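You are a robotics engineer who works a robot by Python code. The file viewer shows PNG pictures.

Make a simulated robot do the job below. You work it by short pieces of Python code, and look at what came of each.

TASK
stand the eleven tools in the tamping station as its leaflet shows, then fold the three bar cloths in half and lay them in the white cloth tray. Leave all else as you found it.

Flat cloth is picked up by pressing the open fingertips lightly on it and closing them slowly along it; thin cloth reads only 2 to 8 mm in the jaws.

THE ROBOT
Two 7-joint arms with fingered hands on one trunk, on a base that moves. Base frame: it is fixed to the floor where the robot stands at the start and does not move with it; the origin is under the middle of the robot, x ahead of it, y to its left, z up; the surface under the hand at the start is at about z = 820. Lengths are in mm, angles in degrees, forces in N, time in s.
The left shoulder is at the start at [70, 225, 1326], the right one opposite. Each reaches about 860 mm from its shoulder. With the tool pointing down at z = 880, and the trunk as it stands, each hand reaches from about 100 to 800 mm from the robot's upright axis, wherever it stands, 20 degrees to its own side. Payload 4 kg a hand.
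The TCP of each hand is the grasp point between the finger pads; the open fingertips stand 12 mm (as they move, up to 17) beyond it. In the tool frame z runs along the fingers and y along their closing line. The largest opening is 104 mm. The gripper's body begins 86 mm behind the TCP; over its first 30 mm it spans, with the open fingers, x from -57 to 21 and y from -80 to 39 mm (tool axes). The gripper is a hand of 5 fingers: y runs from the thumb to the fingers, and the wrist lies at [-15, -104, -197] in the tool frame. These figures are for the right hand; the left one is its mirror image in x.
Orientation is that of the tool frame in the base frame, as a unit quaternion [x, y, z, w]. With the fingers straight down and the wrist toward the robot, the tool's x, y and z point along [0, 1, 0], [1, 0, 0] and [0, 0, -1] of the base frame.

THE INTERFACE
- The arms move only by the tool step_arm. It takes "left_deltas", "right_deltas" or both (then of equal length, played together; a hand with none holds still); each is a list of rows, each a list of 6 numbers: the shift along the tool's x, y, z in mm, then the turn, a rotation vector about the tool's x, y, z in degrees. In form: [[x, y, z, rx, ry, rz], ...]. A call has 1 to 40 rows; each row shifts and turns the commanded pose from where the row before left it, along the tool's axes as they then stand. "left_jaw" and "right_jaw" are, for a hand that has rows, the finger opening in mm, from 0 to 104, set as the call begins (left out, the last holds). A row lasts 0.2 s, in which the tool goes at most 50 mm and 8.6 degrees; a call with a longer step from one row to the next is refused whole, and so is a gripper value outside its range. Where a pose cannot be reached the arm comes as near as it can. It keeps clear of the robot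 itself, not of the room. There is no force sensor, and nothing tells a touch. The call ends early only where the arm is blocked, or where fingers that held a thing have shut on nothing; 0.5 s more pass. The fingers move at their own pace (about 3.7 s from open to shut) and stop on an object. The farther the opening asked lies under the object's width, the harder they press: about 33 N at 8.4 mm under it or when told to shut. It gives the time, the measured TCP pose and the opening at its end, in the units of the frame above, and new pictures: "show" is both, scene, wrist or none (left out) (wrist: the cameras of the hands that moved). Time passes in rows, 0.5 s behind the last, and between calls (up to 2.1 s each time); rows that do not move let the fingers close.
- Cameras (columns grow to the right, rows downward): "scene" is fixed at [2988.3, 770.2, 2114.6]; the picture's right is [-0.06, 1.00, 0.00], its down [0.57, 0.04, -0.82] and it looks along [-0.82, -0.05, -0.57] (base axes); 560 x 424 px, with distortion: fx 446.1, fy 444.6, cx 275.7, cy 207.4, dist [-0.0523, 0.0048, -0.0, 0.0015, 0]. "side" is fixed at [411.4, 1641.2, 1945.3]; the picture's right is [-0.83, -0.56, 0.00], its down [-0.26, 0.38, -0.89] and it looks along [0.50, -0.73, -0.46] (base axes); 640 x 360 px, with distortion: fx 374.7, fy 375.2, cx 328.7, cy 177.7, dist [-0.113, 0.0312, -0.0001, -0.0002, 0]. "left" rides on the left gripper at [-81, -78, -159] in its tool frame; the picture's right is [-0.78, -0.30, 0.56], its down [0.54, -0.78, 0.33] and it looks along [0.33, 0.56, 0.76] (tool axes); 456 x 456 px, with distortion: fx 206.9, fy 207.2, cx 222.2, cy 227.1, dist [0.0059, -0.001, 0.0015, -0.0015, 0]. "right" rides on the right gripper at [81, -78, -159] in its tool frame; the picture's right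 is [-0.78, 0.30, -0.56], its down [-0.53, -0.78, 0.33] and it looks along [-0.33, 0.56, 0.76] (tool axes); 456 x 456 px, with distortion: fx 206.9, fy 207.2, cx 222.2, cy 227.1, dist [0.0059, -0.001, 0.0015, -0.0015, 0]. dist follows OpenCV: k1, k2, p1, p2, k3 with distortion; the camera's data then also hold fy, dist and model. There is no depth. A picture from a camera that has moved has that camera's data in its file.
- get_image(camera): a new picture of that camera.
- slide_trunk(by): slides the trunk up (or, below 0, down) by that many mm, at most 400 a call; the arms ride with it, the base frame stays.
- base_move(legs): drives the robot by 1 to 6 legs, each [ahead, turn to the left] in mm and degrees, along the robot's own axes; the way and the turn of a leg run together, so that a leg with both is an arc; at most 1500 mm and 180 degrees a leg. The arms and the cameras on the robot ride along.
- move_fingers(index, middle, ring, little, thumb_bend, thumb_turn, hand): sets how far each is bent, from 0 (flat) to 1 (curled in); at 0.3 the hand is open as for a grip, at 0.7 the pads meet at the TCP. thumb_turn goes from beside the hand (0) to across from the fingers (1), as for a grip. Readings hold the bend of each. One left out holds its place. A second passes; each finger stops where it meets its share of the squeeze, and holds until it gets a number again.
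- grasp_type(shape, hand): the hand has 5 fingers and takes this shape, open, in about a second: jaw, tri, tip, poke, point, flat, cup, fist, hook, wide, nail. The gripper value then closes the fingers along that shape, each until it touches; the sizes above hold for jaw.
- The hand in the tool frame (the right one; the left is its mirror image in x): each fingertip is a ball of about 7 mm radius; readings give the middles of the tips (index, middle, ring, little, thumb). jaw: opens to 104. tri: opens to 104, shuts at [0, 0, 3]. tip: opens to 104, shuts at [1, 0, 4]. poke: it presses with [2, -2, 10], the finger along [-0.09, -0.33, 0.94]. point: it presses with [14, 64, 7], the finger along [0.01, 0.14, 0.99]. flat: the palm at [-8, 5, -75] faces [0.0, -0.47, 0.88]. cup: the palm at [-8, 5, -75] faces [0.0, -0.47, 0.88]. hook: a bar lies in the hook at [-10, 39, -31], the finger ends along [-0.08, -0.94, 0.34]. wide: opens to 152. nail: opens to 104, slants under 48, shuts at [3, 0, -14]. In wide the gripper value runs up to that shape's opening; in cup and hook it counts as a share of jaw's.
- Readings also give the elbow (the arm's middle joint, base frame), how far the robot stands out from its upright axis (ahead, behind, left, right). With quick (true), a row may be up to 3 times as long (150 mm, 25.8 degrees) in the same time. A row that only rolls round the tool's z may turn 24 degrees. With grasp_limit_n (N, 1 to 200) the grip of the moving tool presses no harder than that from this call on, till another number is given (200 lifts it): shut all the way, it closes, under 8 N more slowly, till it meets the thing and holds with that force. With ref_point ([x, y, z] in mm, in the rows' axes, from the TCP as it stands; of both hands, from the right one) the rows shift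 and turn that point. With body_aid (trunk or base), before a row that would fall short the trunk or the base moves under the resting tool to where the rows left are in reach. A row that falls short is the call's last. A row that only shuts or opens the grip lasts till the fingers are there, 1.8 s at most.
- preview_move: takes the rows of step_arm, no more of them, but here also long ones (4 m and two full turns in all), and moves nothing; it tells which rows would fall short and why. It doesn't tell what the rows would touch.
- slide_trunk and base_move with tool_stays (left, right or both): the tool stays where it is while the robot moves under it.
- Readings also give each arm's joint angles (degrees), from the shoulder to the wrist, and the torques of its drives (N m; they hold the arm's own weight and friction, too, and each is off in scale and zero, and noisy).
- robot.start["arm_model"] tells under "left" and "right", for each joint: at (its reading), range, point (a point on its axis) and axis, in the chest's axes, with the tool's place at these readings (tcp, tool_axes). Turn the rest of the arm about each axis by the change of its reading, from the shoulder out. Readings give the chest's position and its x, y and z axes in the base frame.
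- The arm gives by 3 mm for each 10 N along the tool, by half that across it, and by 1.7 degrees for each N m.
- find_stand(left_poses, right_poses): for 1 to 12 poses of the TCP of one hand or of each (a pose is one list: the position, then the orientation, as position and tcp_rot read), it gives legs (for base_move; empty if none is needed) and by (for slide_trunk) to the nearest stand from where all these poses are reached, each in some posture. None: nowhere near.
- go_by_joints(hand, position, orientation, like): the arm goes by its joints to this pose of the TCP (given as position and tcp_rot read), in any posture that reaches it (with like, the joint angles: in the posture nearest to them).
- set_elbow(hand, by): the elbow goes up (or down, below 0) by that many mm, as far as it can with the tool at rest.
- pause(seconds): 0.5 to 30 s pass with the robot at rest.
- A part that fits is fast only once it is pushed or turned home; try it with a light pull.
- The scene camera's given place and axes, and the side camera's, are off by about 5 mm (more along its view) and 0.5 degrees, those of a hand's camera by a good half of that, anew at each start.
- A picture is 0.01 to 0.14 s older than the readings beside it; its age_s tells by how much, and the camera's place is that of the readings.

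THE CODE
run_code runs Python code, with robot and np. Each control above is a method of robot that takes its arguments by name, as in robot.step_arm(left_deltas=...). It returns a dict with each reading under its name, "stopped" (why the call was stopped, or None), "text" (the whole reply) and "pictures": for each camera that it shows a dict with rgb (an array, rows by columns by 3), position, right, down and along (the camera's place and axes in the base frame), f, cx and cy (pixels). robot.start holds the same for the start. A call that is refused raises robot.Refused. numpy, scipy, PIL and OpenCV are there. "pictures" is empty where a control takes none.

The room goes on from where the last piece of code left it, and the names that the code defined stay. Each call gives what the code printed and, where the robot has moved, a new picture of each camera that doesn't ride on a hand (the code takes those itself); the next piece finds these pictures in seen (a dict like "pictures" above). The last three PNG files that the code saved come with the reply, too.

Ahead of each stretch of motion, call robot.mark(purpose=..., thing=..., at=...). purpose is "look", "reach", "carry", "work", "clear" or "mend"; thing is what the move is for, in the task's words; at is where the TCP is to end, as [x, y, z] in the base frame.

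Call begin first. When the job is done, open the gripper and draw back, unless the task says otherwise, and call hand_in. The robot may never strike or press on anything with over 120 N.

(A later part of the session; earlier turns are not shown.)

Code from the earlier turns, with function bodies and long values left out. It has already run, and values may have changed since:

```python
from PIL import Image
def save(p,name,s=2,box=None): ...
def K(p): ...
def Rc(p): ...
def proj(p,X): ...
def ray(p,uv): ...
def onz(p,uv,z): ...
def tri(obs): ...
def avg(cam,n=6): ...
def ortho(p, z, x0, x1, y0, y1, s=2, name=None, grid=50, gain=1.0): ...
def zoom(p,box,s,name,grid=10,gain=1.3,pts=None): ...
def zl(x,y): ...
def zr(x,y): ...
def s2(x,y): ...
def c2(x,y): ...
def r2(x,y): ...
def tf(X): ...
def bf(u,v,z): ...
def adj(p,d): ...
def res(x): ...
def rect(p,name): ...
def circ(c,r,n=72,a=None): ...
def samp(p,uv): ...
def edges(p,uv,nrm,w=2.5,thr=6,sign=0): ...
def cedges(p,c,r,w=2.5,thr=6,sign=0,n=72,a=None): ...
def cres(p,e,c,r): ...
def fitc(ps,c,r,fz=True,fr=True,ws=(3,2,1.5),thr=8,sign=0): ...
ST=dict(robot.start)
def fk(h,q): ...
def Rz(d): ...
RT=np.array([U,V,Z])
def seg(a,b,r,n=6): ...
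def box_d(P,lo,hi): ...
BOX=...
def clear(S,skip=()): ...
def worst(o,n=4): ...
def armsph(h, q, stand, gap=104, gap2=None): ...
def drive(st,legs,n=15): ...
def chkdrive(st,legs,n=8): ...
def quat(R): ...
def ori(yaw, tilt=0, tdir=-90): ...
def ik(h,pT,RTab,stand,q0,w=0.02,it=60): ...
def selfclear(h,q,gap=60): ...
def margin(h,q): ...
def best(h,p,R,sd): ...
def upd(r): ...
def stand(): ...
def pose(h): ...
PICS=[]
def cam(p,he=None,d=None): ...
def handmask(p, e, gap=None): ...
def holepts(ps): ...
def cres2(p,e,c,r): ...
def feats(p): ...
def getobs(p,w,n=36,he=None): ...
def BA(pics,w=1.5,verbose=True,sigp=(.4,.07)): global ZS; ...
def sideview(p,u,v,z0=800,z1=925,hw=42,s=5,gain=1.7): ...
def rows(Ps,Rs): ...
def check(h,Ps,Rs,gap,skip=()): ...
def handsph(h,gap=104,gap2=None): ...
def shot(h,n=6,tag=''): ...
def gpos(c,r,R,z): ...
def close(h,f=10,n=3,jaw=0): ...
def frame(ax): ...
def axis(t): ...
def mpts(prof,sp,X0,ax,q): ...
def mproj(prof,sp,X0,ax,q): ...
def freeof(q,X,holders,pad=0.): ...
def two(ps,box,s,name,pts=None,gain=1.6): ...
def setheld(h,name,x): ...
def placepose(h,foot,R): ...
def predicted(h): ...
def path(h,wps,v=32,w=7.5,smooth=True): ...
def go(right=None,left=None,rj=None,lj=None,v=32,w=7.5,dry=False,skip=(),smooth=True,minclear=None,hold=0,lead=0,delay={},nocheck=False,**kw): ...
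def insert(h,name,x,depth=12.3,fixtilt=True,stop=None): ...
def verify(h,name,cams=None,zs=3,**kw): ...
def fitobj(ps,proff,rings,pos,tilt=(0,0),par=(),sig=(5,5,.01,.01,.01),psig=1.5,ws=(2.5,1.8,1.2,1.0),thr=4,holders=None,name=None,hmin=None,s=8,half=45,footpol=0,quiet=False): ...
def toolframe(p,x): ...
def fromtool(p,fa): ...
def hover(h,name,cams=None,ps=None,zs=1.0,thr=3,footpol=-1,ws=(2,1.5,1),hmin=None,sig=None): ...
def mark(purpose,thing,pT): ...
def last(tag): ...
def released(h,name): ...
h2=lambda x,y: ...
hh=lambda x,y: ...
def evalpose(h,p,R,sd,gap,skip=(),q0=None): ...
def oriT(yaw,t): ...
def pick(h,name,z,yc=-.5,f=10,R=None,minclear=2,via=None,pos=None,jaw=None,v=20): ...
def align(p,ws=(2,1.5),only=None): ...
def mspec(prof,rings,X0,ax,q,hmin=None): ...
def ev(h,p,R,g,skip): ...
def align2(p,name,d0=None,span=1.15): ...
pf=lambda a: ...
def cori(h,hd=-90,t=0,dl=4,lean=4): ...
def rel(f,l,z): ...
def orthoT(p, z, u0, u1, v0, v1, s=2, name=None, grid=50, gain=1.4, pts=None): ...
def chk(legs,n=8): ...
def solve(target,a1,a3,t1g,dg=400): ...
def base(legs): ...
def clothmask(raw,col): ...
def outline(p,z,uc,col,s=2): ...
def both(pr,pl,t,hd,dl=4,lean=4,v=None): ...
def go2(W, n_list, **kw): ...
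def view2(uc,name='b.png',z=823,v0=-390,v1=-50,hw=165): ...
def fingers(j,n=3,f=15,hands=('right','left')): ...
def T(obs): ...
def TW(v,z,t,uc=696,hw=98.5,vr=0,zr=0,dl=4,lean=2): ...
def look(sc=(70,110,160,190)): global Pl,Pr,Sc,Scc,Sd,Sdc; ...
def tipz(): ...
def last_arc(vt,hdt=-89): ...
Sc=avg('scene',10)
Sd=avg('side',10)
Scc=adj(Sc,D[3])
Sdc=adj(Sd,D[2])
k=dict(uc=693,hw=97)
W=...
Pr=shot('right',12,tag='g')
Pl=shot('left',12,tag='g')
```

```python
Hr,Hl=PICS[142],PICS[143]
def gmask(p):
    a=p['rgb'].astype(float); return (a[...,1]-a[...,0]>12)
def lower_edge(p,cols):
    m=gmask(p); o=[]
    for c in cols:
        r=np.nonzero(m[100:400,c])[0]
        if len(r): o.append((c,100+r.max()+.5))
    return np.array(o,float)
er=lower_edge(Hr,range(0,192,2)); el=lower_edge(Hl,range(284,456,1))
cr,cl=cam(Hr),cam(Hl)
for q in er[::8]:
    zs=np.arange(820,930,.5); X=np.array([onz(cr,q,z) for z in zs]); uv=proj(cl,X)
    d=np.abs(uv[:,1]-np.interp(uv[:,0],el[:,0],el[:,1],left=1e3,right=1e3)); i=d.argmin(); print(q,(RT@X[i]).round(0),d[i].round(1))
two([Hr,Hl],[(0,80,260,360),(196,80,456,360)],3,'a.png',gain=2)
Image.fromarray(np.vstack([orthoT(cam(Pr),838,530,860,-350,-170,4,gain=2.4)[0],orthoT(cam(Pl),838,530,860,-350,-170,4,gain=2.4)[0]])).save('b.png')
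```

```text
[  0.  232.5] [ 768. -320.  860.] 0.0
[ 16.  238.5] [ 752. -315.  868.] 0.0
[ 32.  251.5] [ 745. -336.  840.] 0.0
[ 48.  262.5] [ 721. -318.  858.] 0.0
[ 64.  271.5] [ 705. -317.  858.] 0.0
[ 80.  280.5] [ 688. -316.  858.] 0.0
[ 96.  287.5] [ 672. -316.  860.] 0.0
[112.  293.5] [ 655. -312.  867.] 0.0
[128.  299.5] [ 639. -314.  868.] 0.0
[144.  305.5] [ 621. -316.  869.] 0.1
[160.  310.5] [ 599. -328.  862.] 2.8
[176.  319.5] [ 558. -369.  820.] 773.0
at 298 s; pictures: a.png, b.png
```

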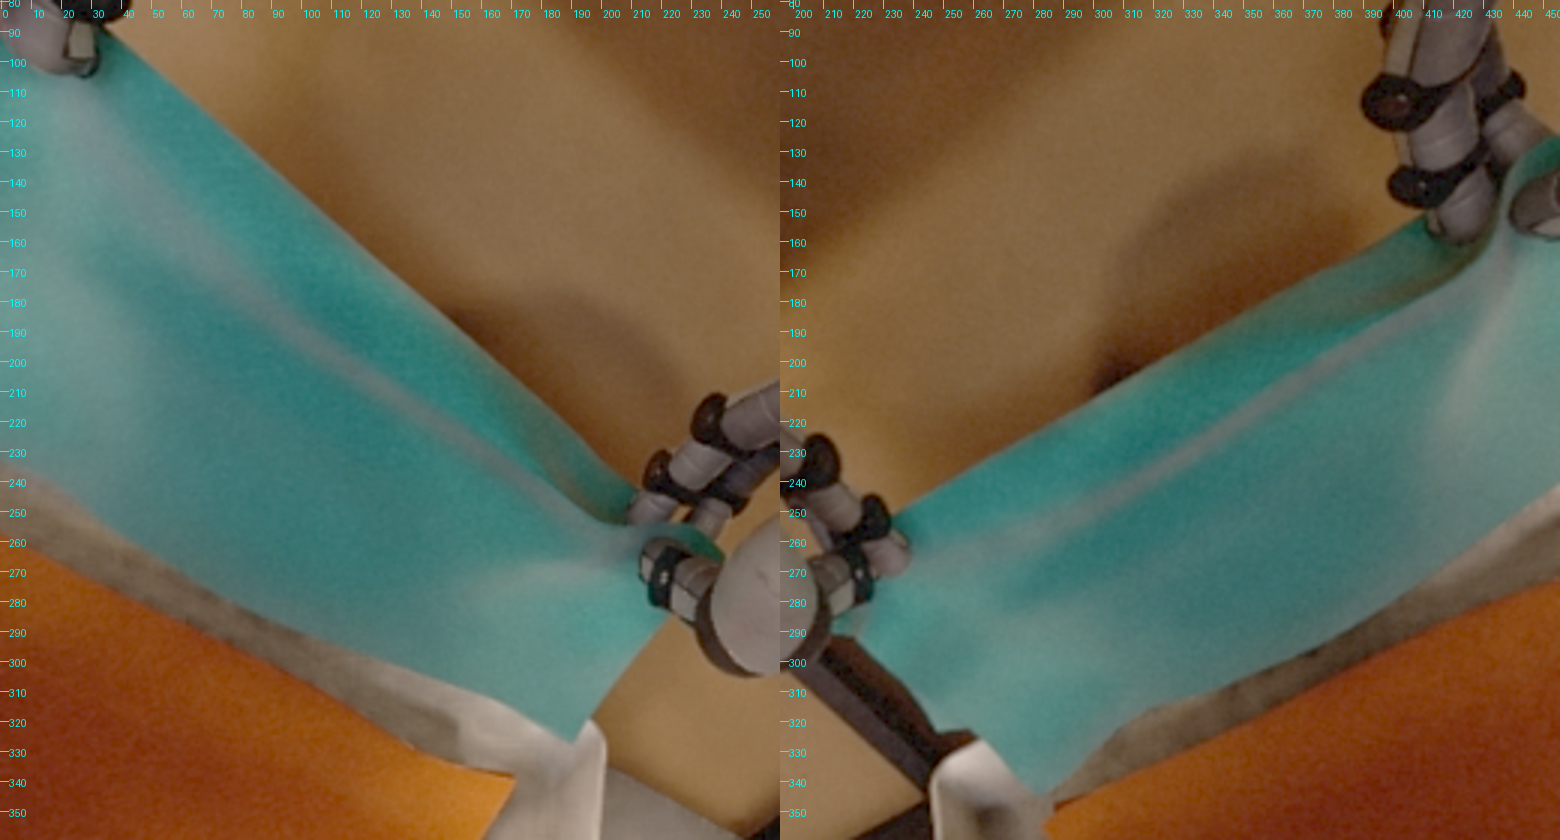

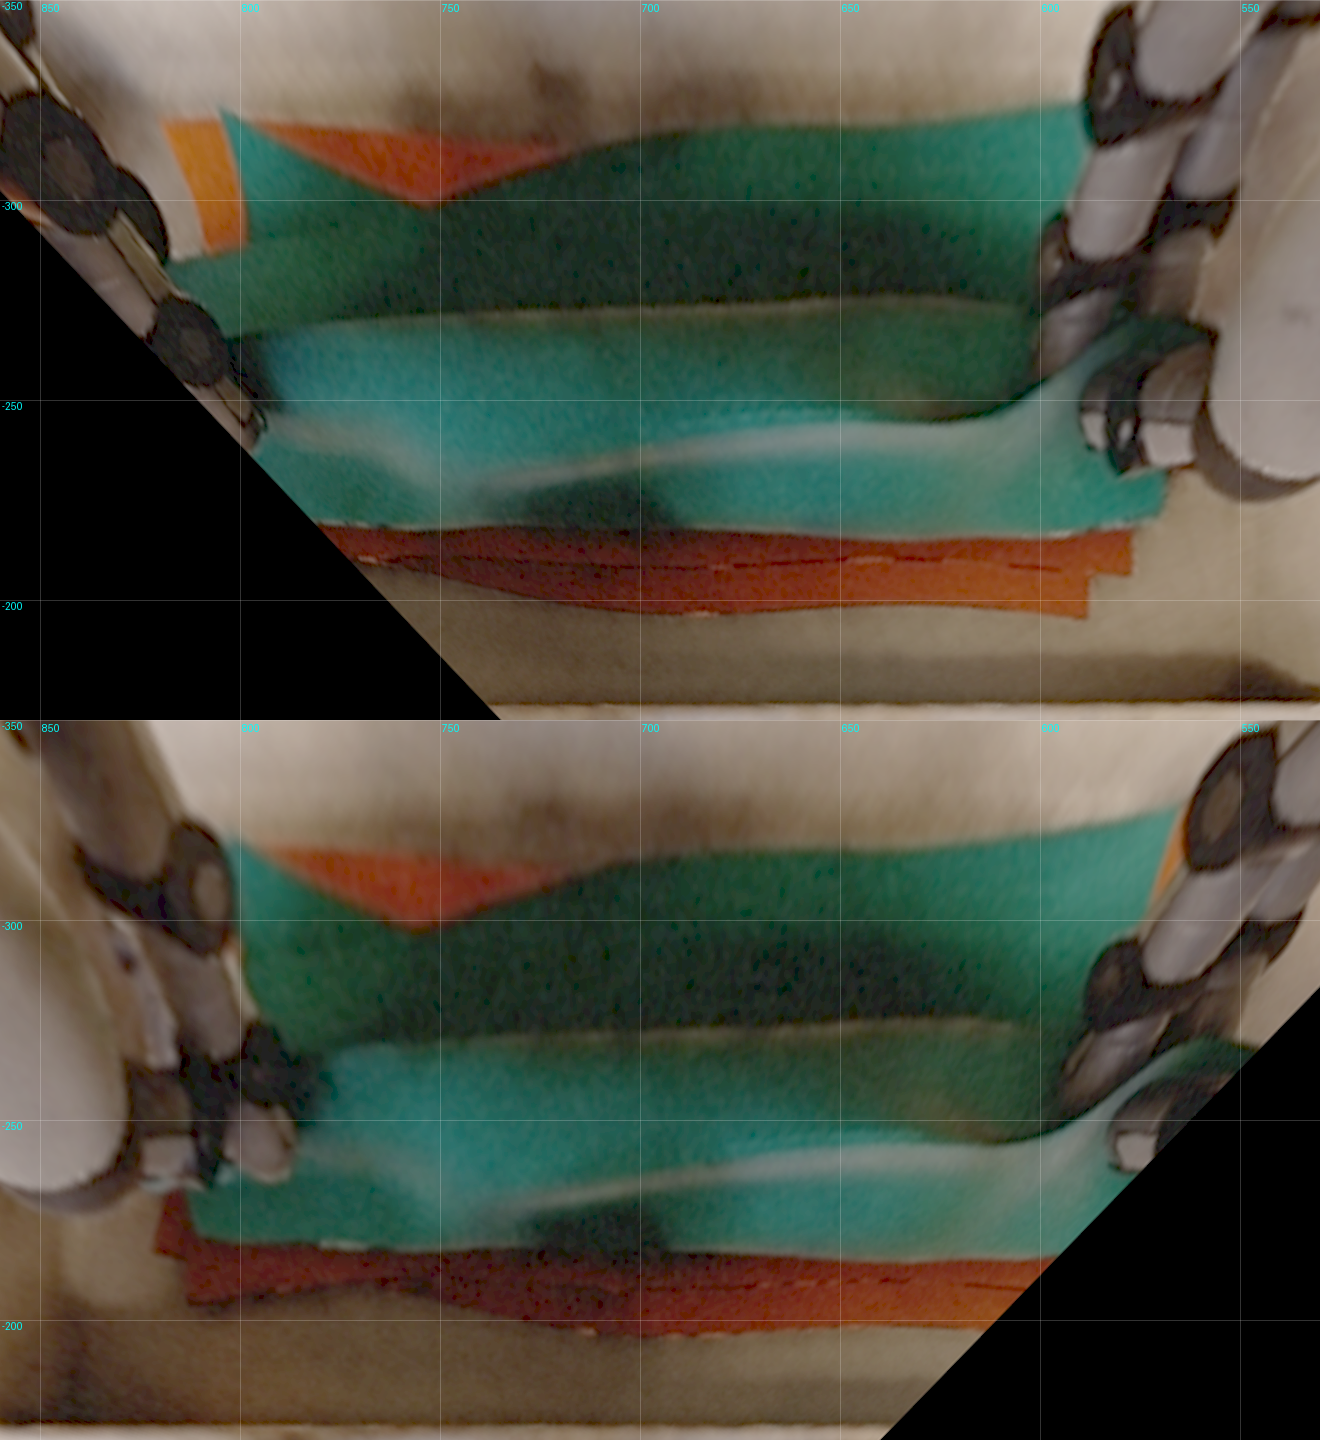

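```python
mark('mend','green bar cloth',[596,-321,962])
k=dict(uc=694,hw=97)
W=[TW(-250,915,18,vr=0,zr=-5,**k),TW(-285,968,30,vr=0,zr=-15,**k),TW(-321,985,35,vr=0,zr=-23,**k)]
go2(W,[3,3,2],minclear=10)
look((60,100,160,190))
```

```text
right rows 10 margin 42 ikerr 0.0 q [40.0, 21.0, -54.0, 73.0, -21.0, -38.0, 71.0] [('wall', 29, 10), ('trayF', 29, 0), ('table', 33, 0), ('trayN', 38, 0), ('pink', 42, 0)]
left rows 10 margin 40 ikerr 0.0 q [69.0, 20.0, -100.0, 69.0, -10.0, -44.0, 104.0] [('wall', 31, 10), ('trayF', 34, 0), ('post2', 34, 10), ('table', 36, 0), ('white', 37, 0)]
right at [ 596.7 -320.6  962.4] err [-0.3  0.4  0.4] rot err [0.22 0.12 0.09] gap 9.9 q [41.0, 22.0, -55.0, 73.0, -21.0, -39.0, 72.0] chest z 1327.2
left at [ 790.5 -320.9  985.3] err [-0.5  0.1  0.3] rot err [-0.05  0.12 -0.08] gap 1.7 q [68.0, 20.0, -99.0, 69.0, -11.0, -44.0, 103.0] chest z 1327.2
[[10.7, 10.5, 4.3], [-9.5, 15.2, 1.7], [-0.1, -0.4, 0.2]]
[[-6.5, -4.8, 1.3], [9.3, 11.0, 3.2], [3.3, -0.4, -1.6]]
at 302 s; pictures: scene, side, a.png, b.png
```

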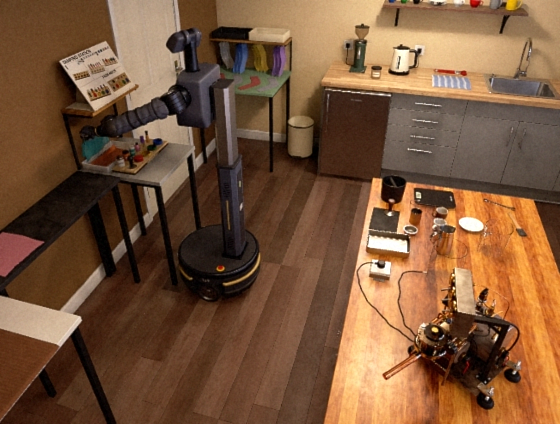

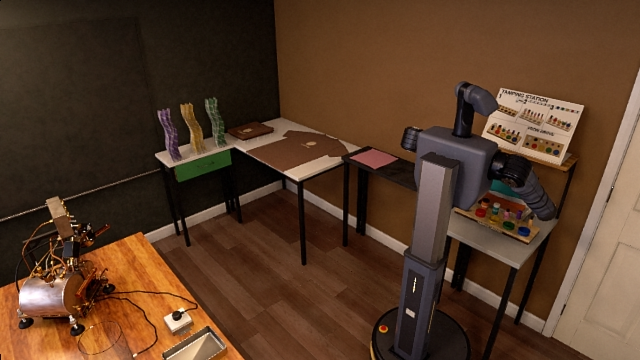

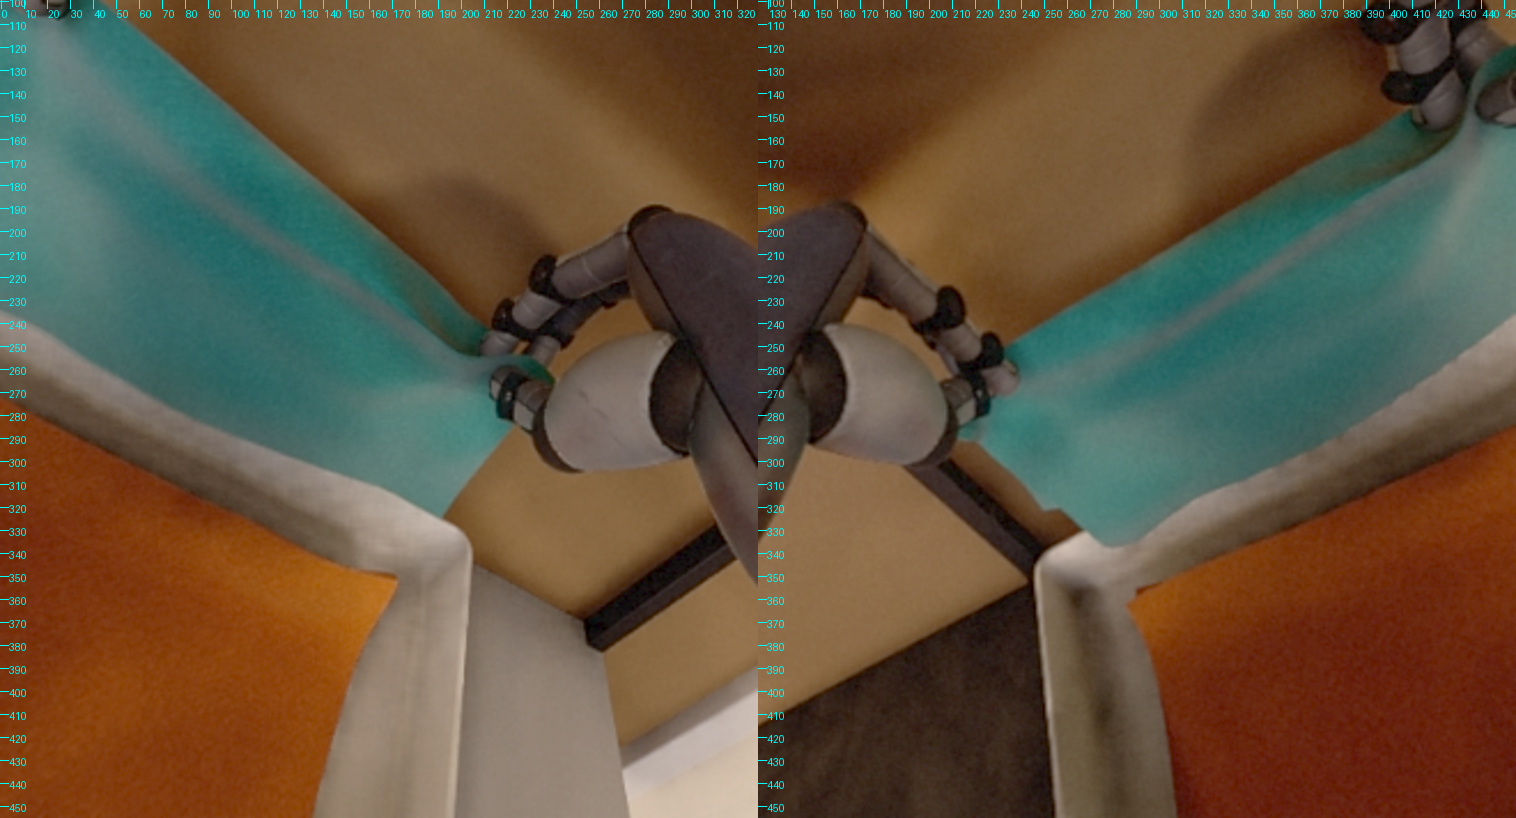

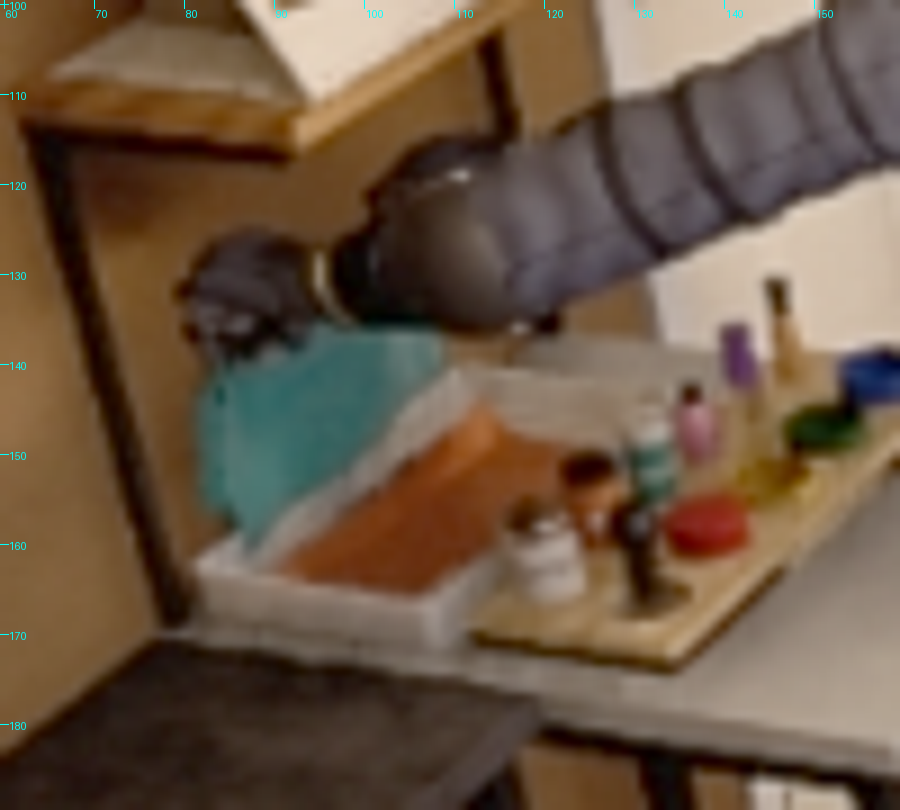

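```python
mark('work','green bar cloth',[596,-240,872])
W=[TW(-316,957,33,vr=3,zr=-12,**k),TW(-301,936,28,vr=4,zr=-6,**k),TW(-271,905,19,vr=3,zr=-4,**k),TW(-244,876,11,vr=3,zr=-2,**k)]
go2(W,[2,2,3,3],minclear=10)
look()
Image.fromarray(np.vstack([orthoT(cam(Pr),842,520,870,-365,-170,3.5,gain=2.4)[0],orthoT(cam(Pl),842,520,870,-365,-170,3.5,gain=2.4)[0]])).save('c.png')
```

```text
right rows 12 margin 42 ikerr 0.0 q [41.0, 25.0, -61.0, 76.0, 8.0, -49.0, 59.0] [('wall', 29, 0), ('table', 40, 12), ('trayN', 40, 12), ('trayF', 42, 12), ('purple', 51, 12)]
left rows 12 margin 38 ikerr 0.0 q [68.0, 19.0, -106.0, 69.0, 19.0, -41.0, 89.0] [('wall', 31, 0), ('post2', 34, 0), ('trayFar', 41, 12), ('table', 43, 12), ('trayF', 48, 12)]
right at [ 596.8 -241.1  874.1] err [-0.2 -0.1  0.1] rot err [-0.06 -0.08 -0.14] gap 9.9 q [40.0, 25.0, -60.0, 76.0, 8.0, -49.0, 58.0] chest z 1327.0
left at [ 790.7 -243.9  875.6] err [-0.3  0.1 -0.4] rot err [-0.19 -0.18 -0.1 ] gap 1.7 q [68.0, 19.0, -107.0, 69.0, 19.0, -41.0, 90.0] chest z 1327.0
[[10.7, 10.5, 4.3], [-9.5, 15.2, 1.7], [-0.1, -0.4, 0.2]]
[[-6.5, -4.8, 1.3], [9.3, 11.0, 3.2], [3.3, -0.4, -1.6]]
at 305 s; pictures: scene, side, a.png, b.png, c.png
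```

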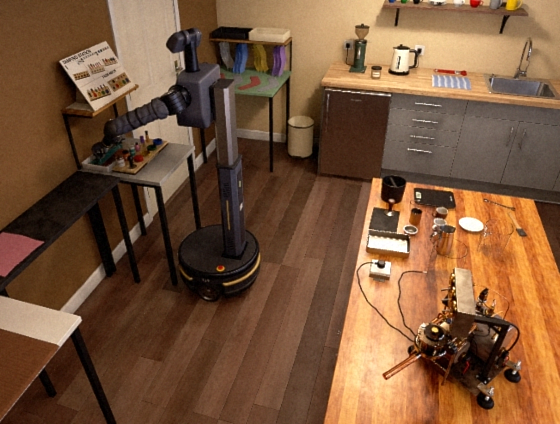

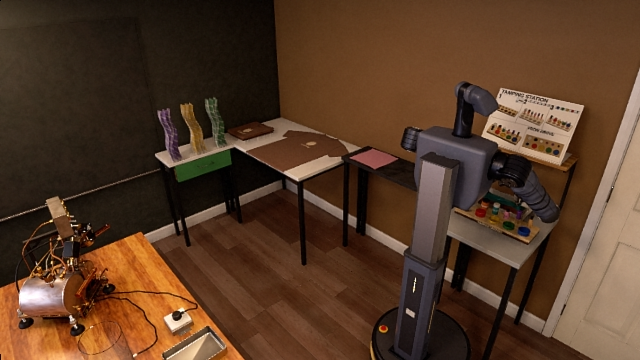

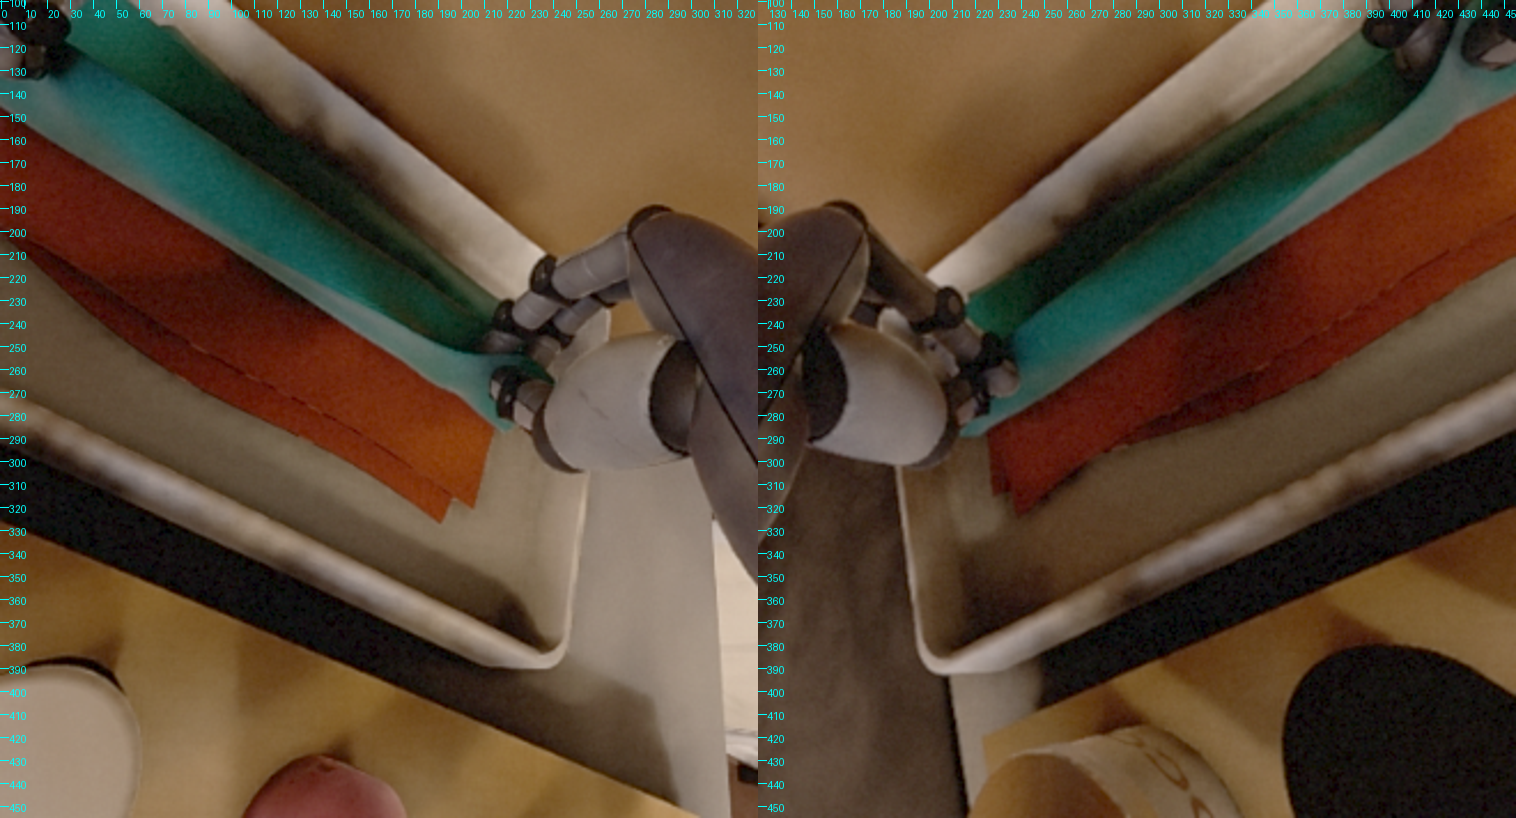

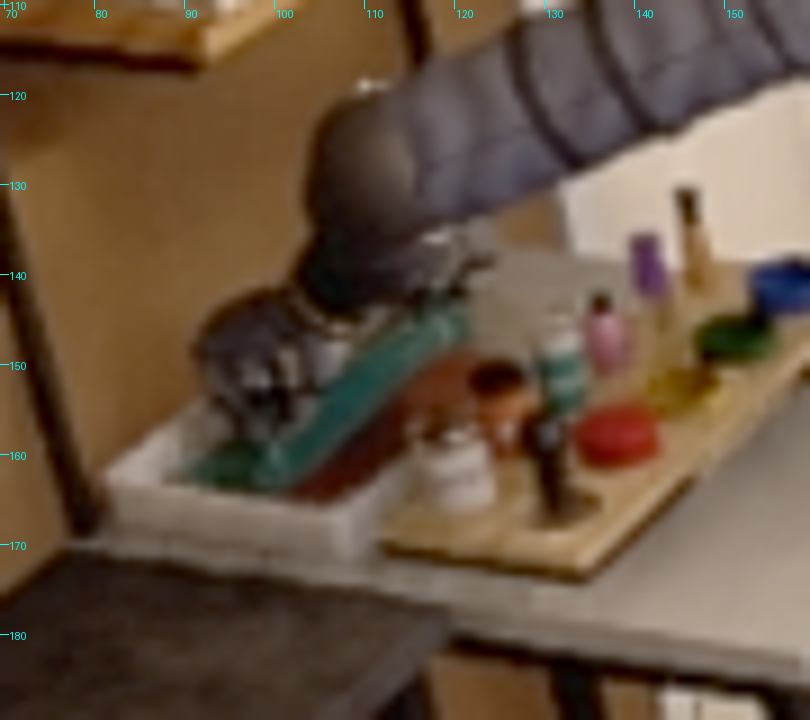

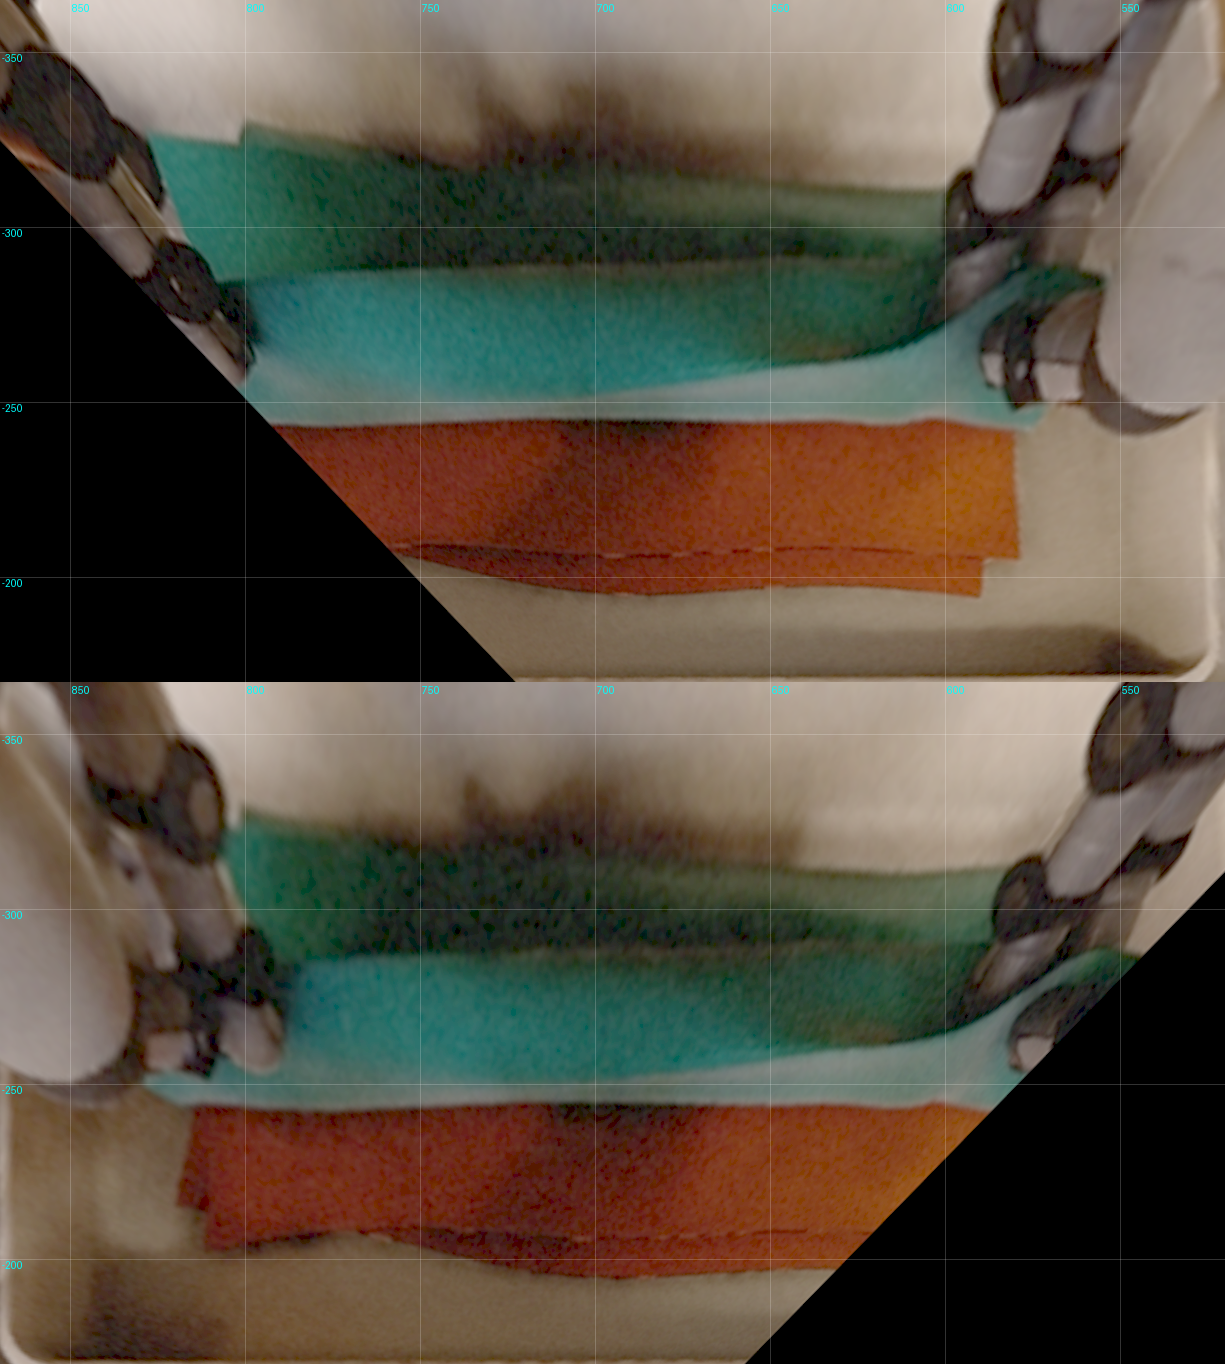

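```python
go2([TW(-231,860,6,vr=11,zr=-2,**k)],[3],minclear=5)
mark('clear','green bar cloth',[597,-215,925])
fingers(28,2,15)
W=[TW(-226,885,9,vr=9,zr=0,**k),TW(-218,925,14,vr=4,**k)]
go2(W,[2,2],minclear=0)
look()
def tv(z=842,name='c.png',g=2.2): Image.fromarray(np.vstack([orthoT(cam(Pr),z,520,870,-365,-160,3.5,gain=g)[0],orthoT(cam(Pl),z,520,870,-365,-160,3.5,gain=g)[0]])).save(name)
tv()
```

```text
right rows 5 margin 44 ikerr 0.1 q [40.0, 25.0, -61.0, 77.0, 13.0, -52.0, 56.0] [('trayF', 19, 5), ('table', 25, 5), ('trayN', 32, 5), ('pink', 35, 5), ('purple', 39, 5)]
left rows 5 margin 38 ikerr 0.0 q [69.0, 18.0, -109.0, 67.0, 27.0, -40.0, 85.0] [('table', 27, 5), ('trayF', 31, 5), ('trayFar', 34, 5), ('white', 39, 5), ('station', 59, 5)]
right at [ 597.  -220.4  858.1] err [-0.  -0.4  0.1] rot err [ 0.13  0.11 -0.04] gap 9.9 q [40.0, 25.0, -61.0, 76.0, 13.0, -52.0, 56.0] chest z 1327.0
left at [ 790.4 -231.2  859.9] err [-0.6 -0.2 -0.1] rot err [-0.02  0.08 -0.03] gap 1.7 q [68.0, 18.0, -108.0, 67.0, 27.0, -40.0, 84.0] chest z 1327.0
right gap 28.1 [[8.0, 20.6, 3.8], [-8.8, 20.9, 4.7], [0.1, -22.4, 3.5]] [ 597.  -220.4  858.3] t 307.6
left gap 28.7 [[-9.4, 21.7, 4.3], [8.7, 20.9, 3.8], [-0.2, -23.0, 3.4]] [ 790.2 -231.2  860.1] t 307.6
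right rows 6 margin 44 ikerr 0.0 q [39.0, 30.0, -59.0, 91.0, 5.0, -58.0, 60.0] [('trayF', 14, 0), ('table', 24, 0), ('pink', 31, 0), ('trayN', 32, 0), ('purple', 39, 0)]
left rows 6 margin 38 ikerr 0.0 q [71.0, 25.0, -106.0, 84.0, 15.0, -50.0, 92.0] [('trayF', 23, 0), ('table', 26, 0), ('white', 34, 1), ('trayFar', 34, 0), ('station', 50, 0)]
right at [ 596.1 -213.8  925. ] err [-0.9  0.2  0. ] rot err [ 0.12  0.07 -0.24] gap 28.1 q [39.0, 30.0, -60.0, 91.0, 6.0, -58.0, 61.0] chest z 1326.9
left at [ 790.4 -218.3  925.7] err [-0.6 -0.3  0.7] rot err [ 0.15 -0.14 -0.09] gap 28.7 q [72.0, 25.0, -106.0, 84.0, 16.0, -50.0, 92.0] chest z 1326.9
[[8.0, 20.6, 3.8], [-8.8, 20.9, 4.7], [0.1, -22.4, 3.5]]
[[-9.4, 21.7, 4.3], [8.7, 20.9, 3.8], [-0.2, -23.0, 3.4]]
at 309 s; pictures: scene, side, a.png, b.png, c.png
```

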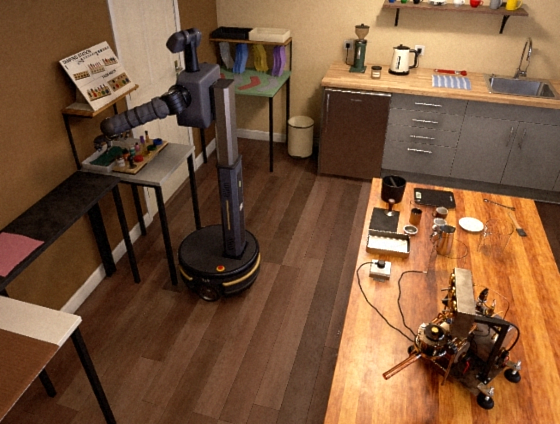

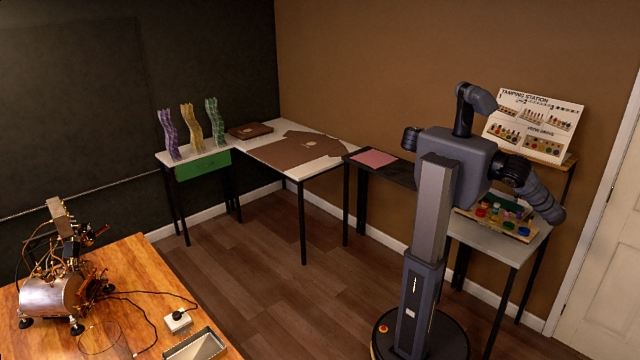

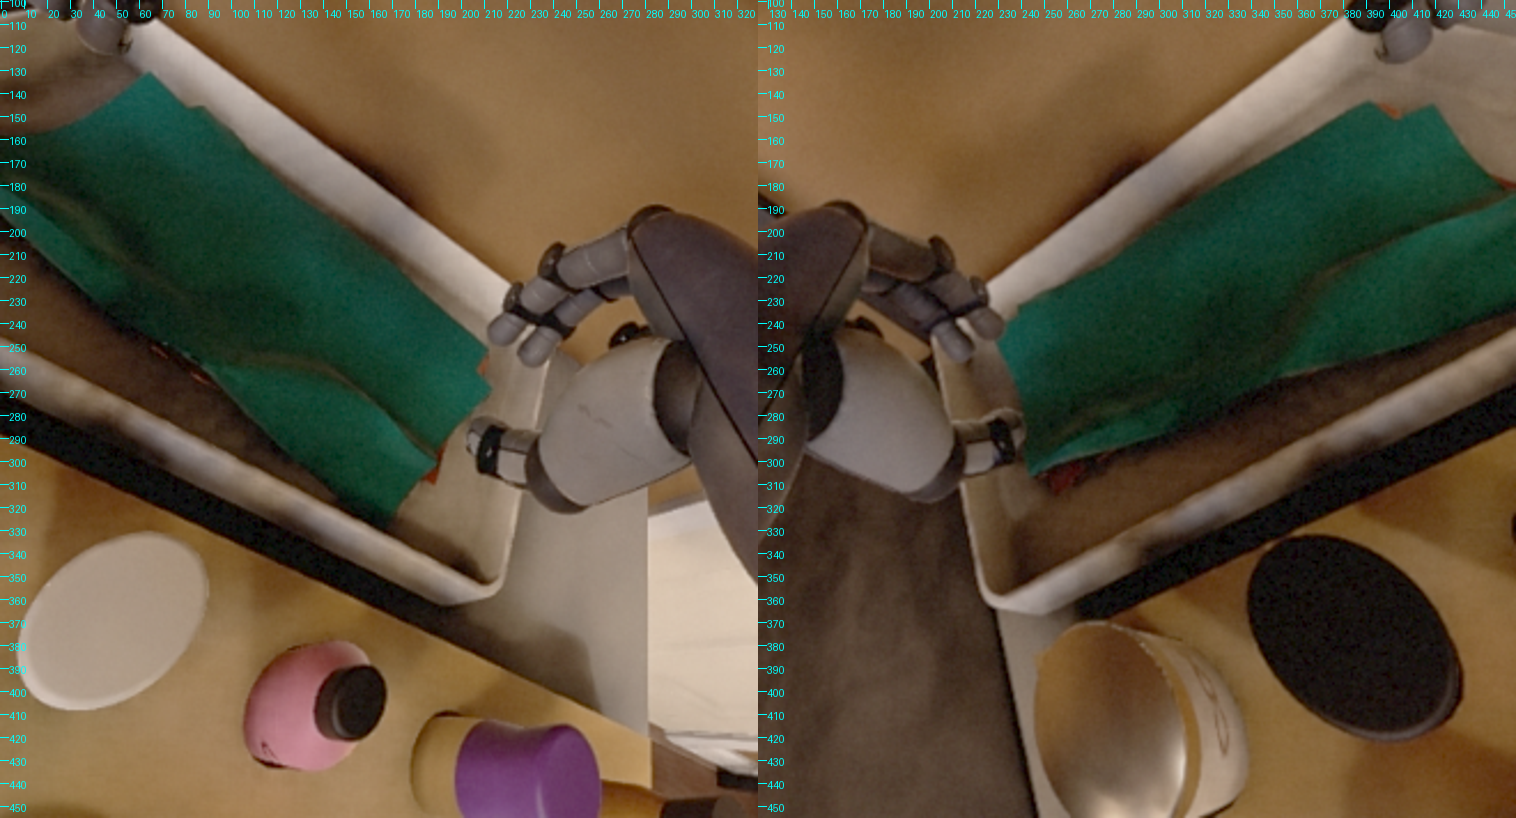

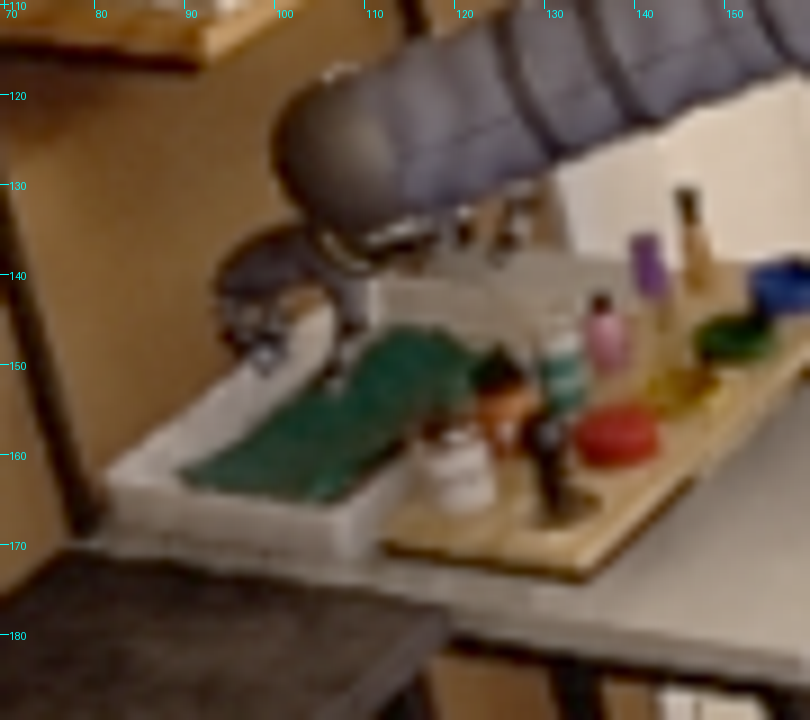

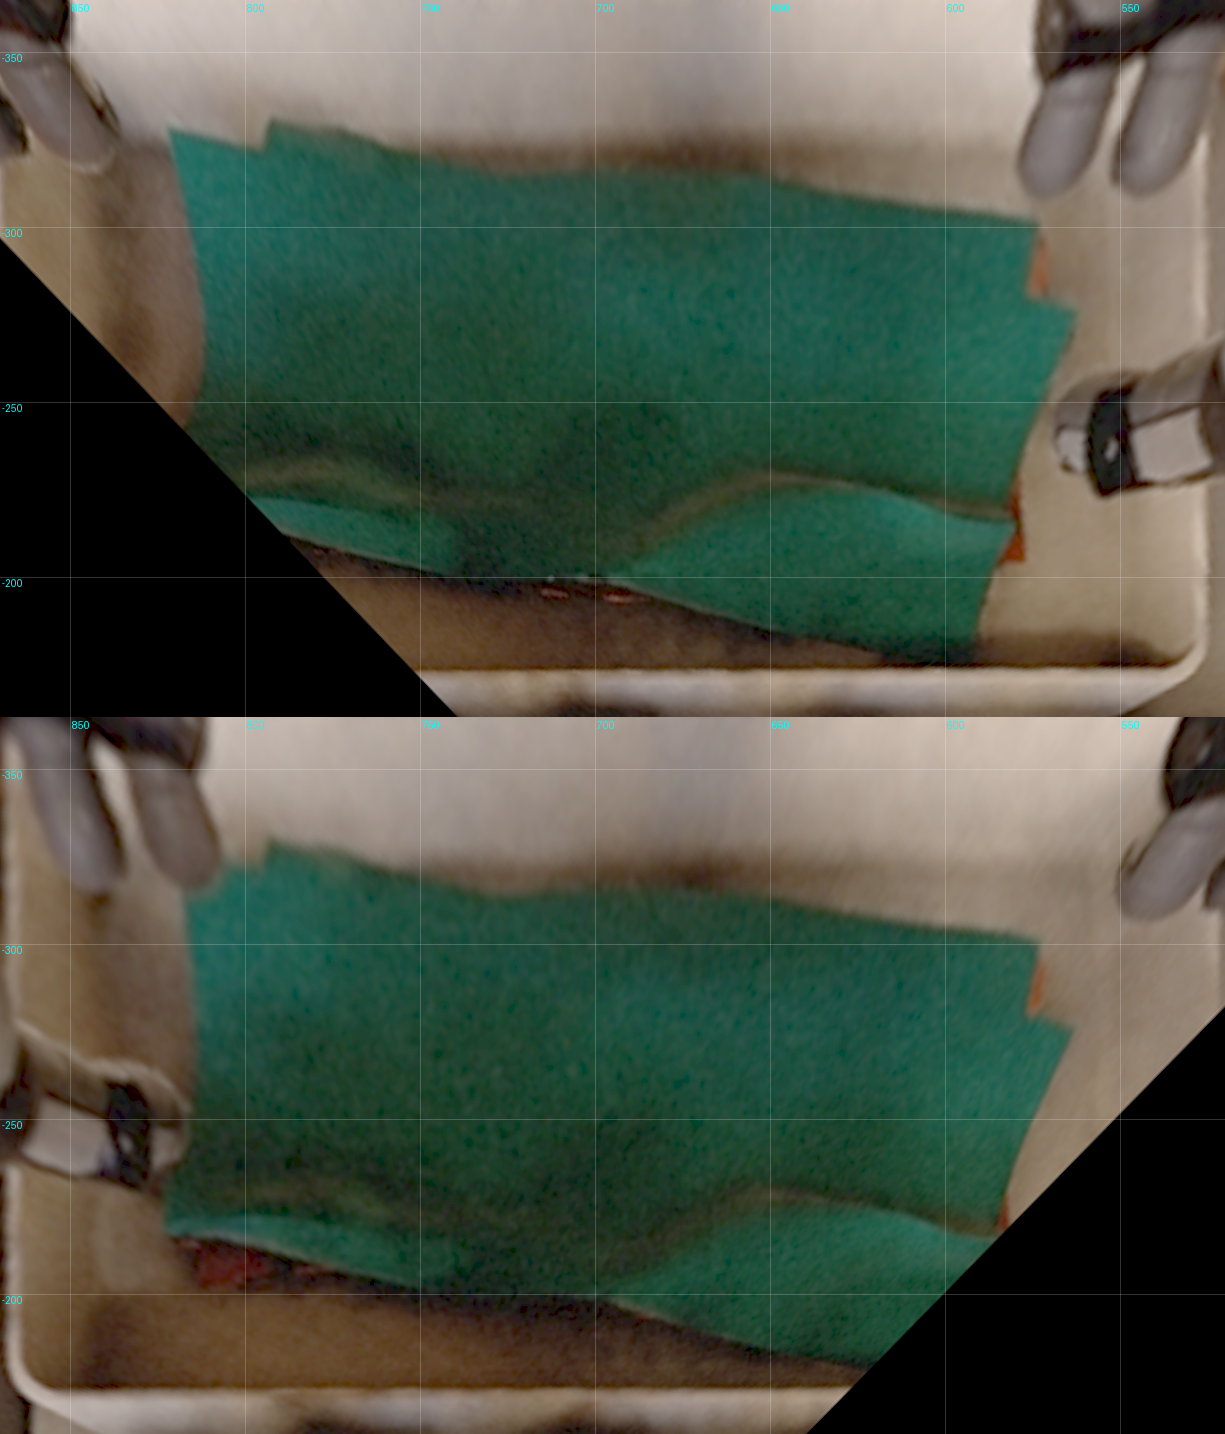

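```python
zoom(Sd,(230,110,420,290),5,'a.png',gain=1.8); zoom(Sc,(0,220,180,424),4.5,'b.png',gain=1.8)
print((RT@onz(Sdc,np.array([304.5,265.]),0)).round(0),(RT@onz(Sdc,np.array([346,247.]),0)).round(0),(RT@onz(Sdc,np.array([361,236.]),0)).round(0))
print(T([(Sdc,np.array([296.5,179.5])),(Scc,np.array([82.5,317.5]))]))
```

```text
[1830.  296.    0.] [1767.  -99.    0.] [1785. -301.    0.]
(array([1824.3,  333.8,  769.3]), [[0.1, -0.2], [0.3, 0.3]])
at 309 s; pictures: a.png, b.png
```

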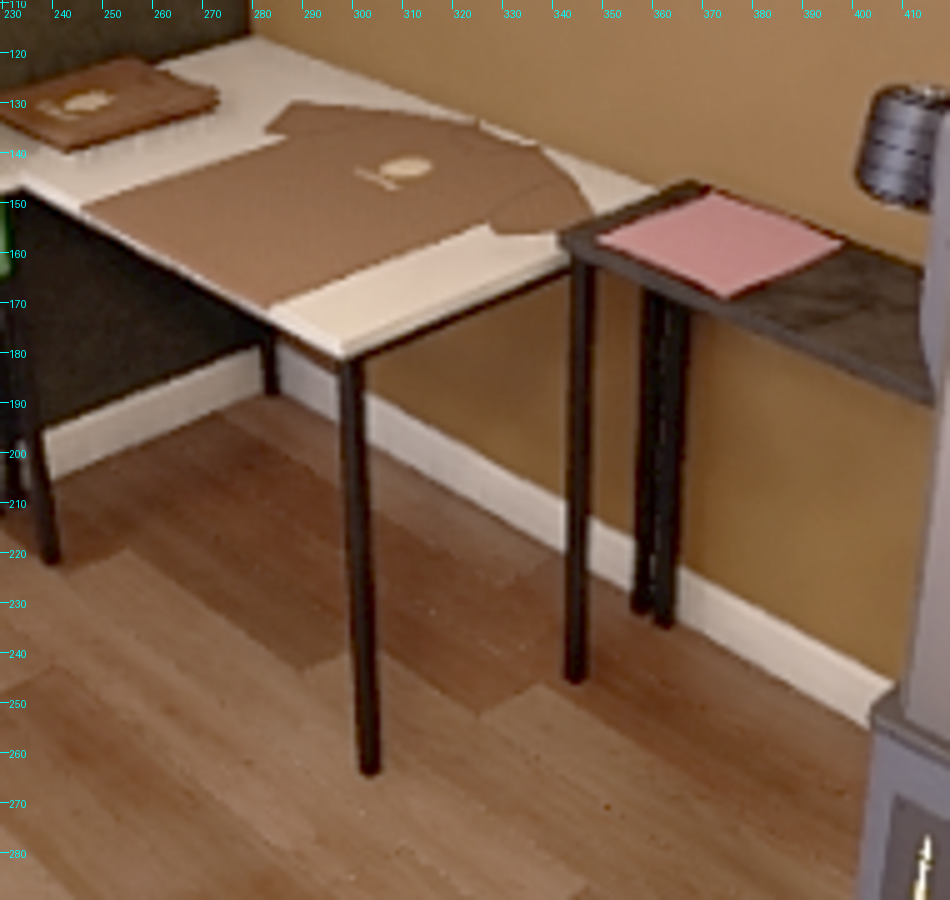

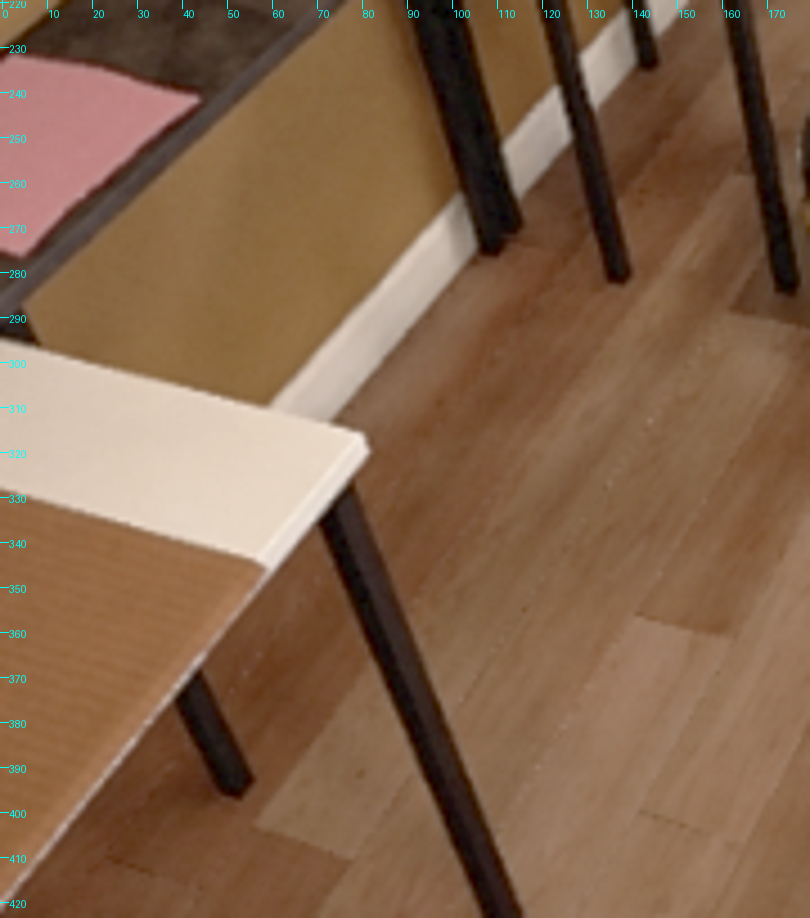

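```python
BOX['desk']=((1820,-370,740),(2500,335,775)); BOX['leg3']=((1830,282,0),(1866,318,750))
def chkdrive(st,legs,n=8):
    path=drive(st,legs); o={}
    for s in path[2:]:
        for nm,S in (('L',armsph('left',ST['left_joint angles'],s)),('R',armsph('right',ST['right_joint angles'],s))):
            for k,d in clear(S).items(): o[nm+k]=min(o.get(nm+k,1e9),d)
        for k,d in clear(np.array([[s[0],s[1],150,270]])).items():
            if k in('leg1','leg2','leg3','wall'): o['B'+k]=min(o.get('B'+k,1e9),d)
    print([np.round(path[15*i+14][:3]).tolist() for i in range(len(legs))],worst(o,n))
for sd in[(1500,420,-80,1326.5),(1500,420,-84,1326.5),(1490,390,-80,1326.5),(1470,390,-76,1326.5),(1348,413,-90,1326.5)]:
    uc=1625 if sd[0]>1400 else 1326
    a,b=both((uc-100,-221,830),(uc+100,-221,830),0,-90,4,2)
    print(sd,[(np.round(x[0]).tolist(),float(np.round(x[1],1))) for x in (evalpose('right',a[0],a[1],sd,54,('bench',)),evalpose('left',b[0],b[1],sd,54,('bench',)))],round(np.hypot(1830-sd[0],318-sd[1])-270))
```

```text
(1500, 420, -80, 1326.5) [([42.0, 14.0, -61.0, 64.0, 12.0, -57.0, 60.0], 0.1), ([73.0, 15.0, -122.0, 53.0, 57.0, -21.0, 62.0], 0.0)] 75
(1500, 420, -84, 1326.5) [([44.0, 9.0, -63.0, 59.0, 13.0, -55.0, 58.0], 0.0), ([72.0, 22.0, -120.0, 59.0, 49.0, -23.0, 68.0], 0.0)] 75
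(1490, 390, -80, 1326.5) [([39.0, 15.0, -61.0, 71.0, 9.0, -61.0, 63.0], 0.0), ([72.0, 22.0, -119.0, 64.0, 44.0, -25.0, 71.0], 0.0)] 78
(1470, 390, -76, 1326.5) [([38.0, 17.0, -60.0, 73.0, 8.0, -62.0, 66.0], 0.0), ([74.0, 16.0, -123.0, 57.0, 53.0, -20.0, 63.0], 0.0)] 97
(1348, 413, -90, 1326.5) [([43.0, 22.0, -64.0, 67.0, 23.0, -49.0, 49.0], 0.0), ([67.0, 17.0, -110.0, 65.0, 35.0, -39.0, 82.0], 0.0)] 221
at 309 s; pictures: none, as the robot has not moved
```

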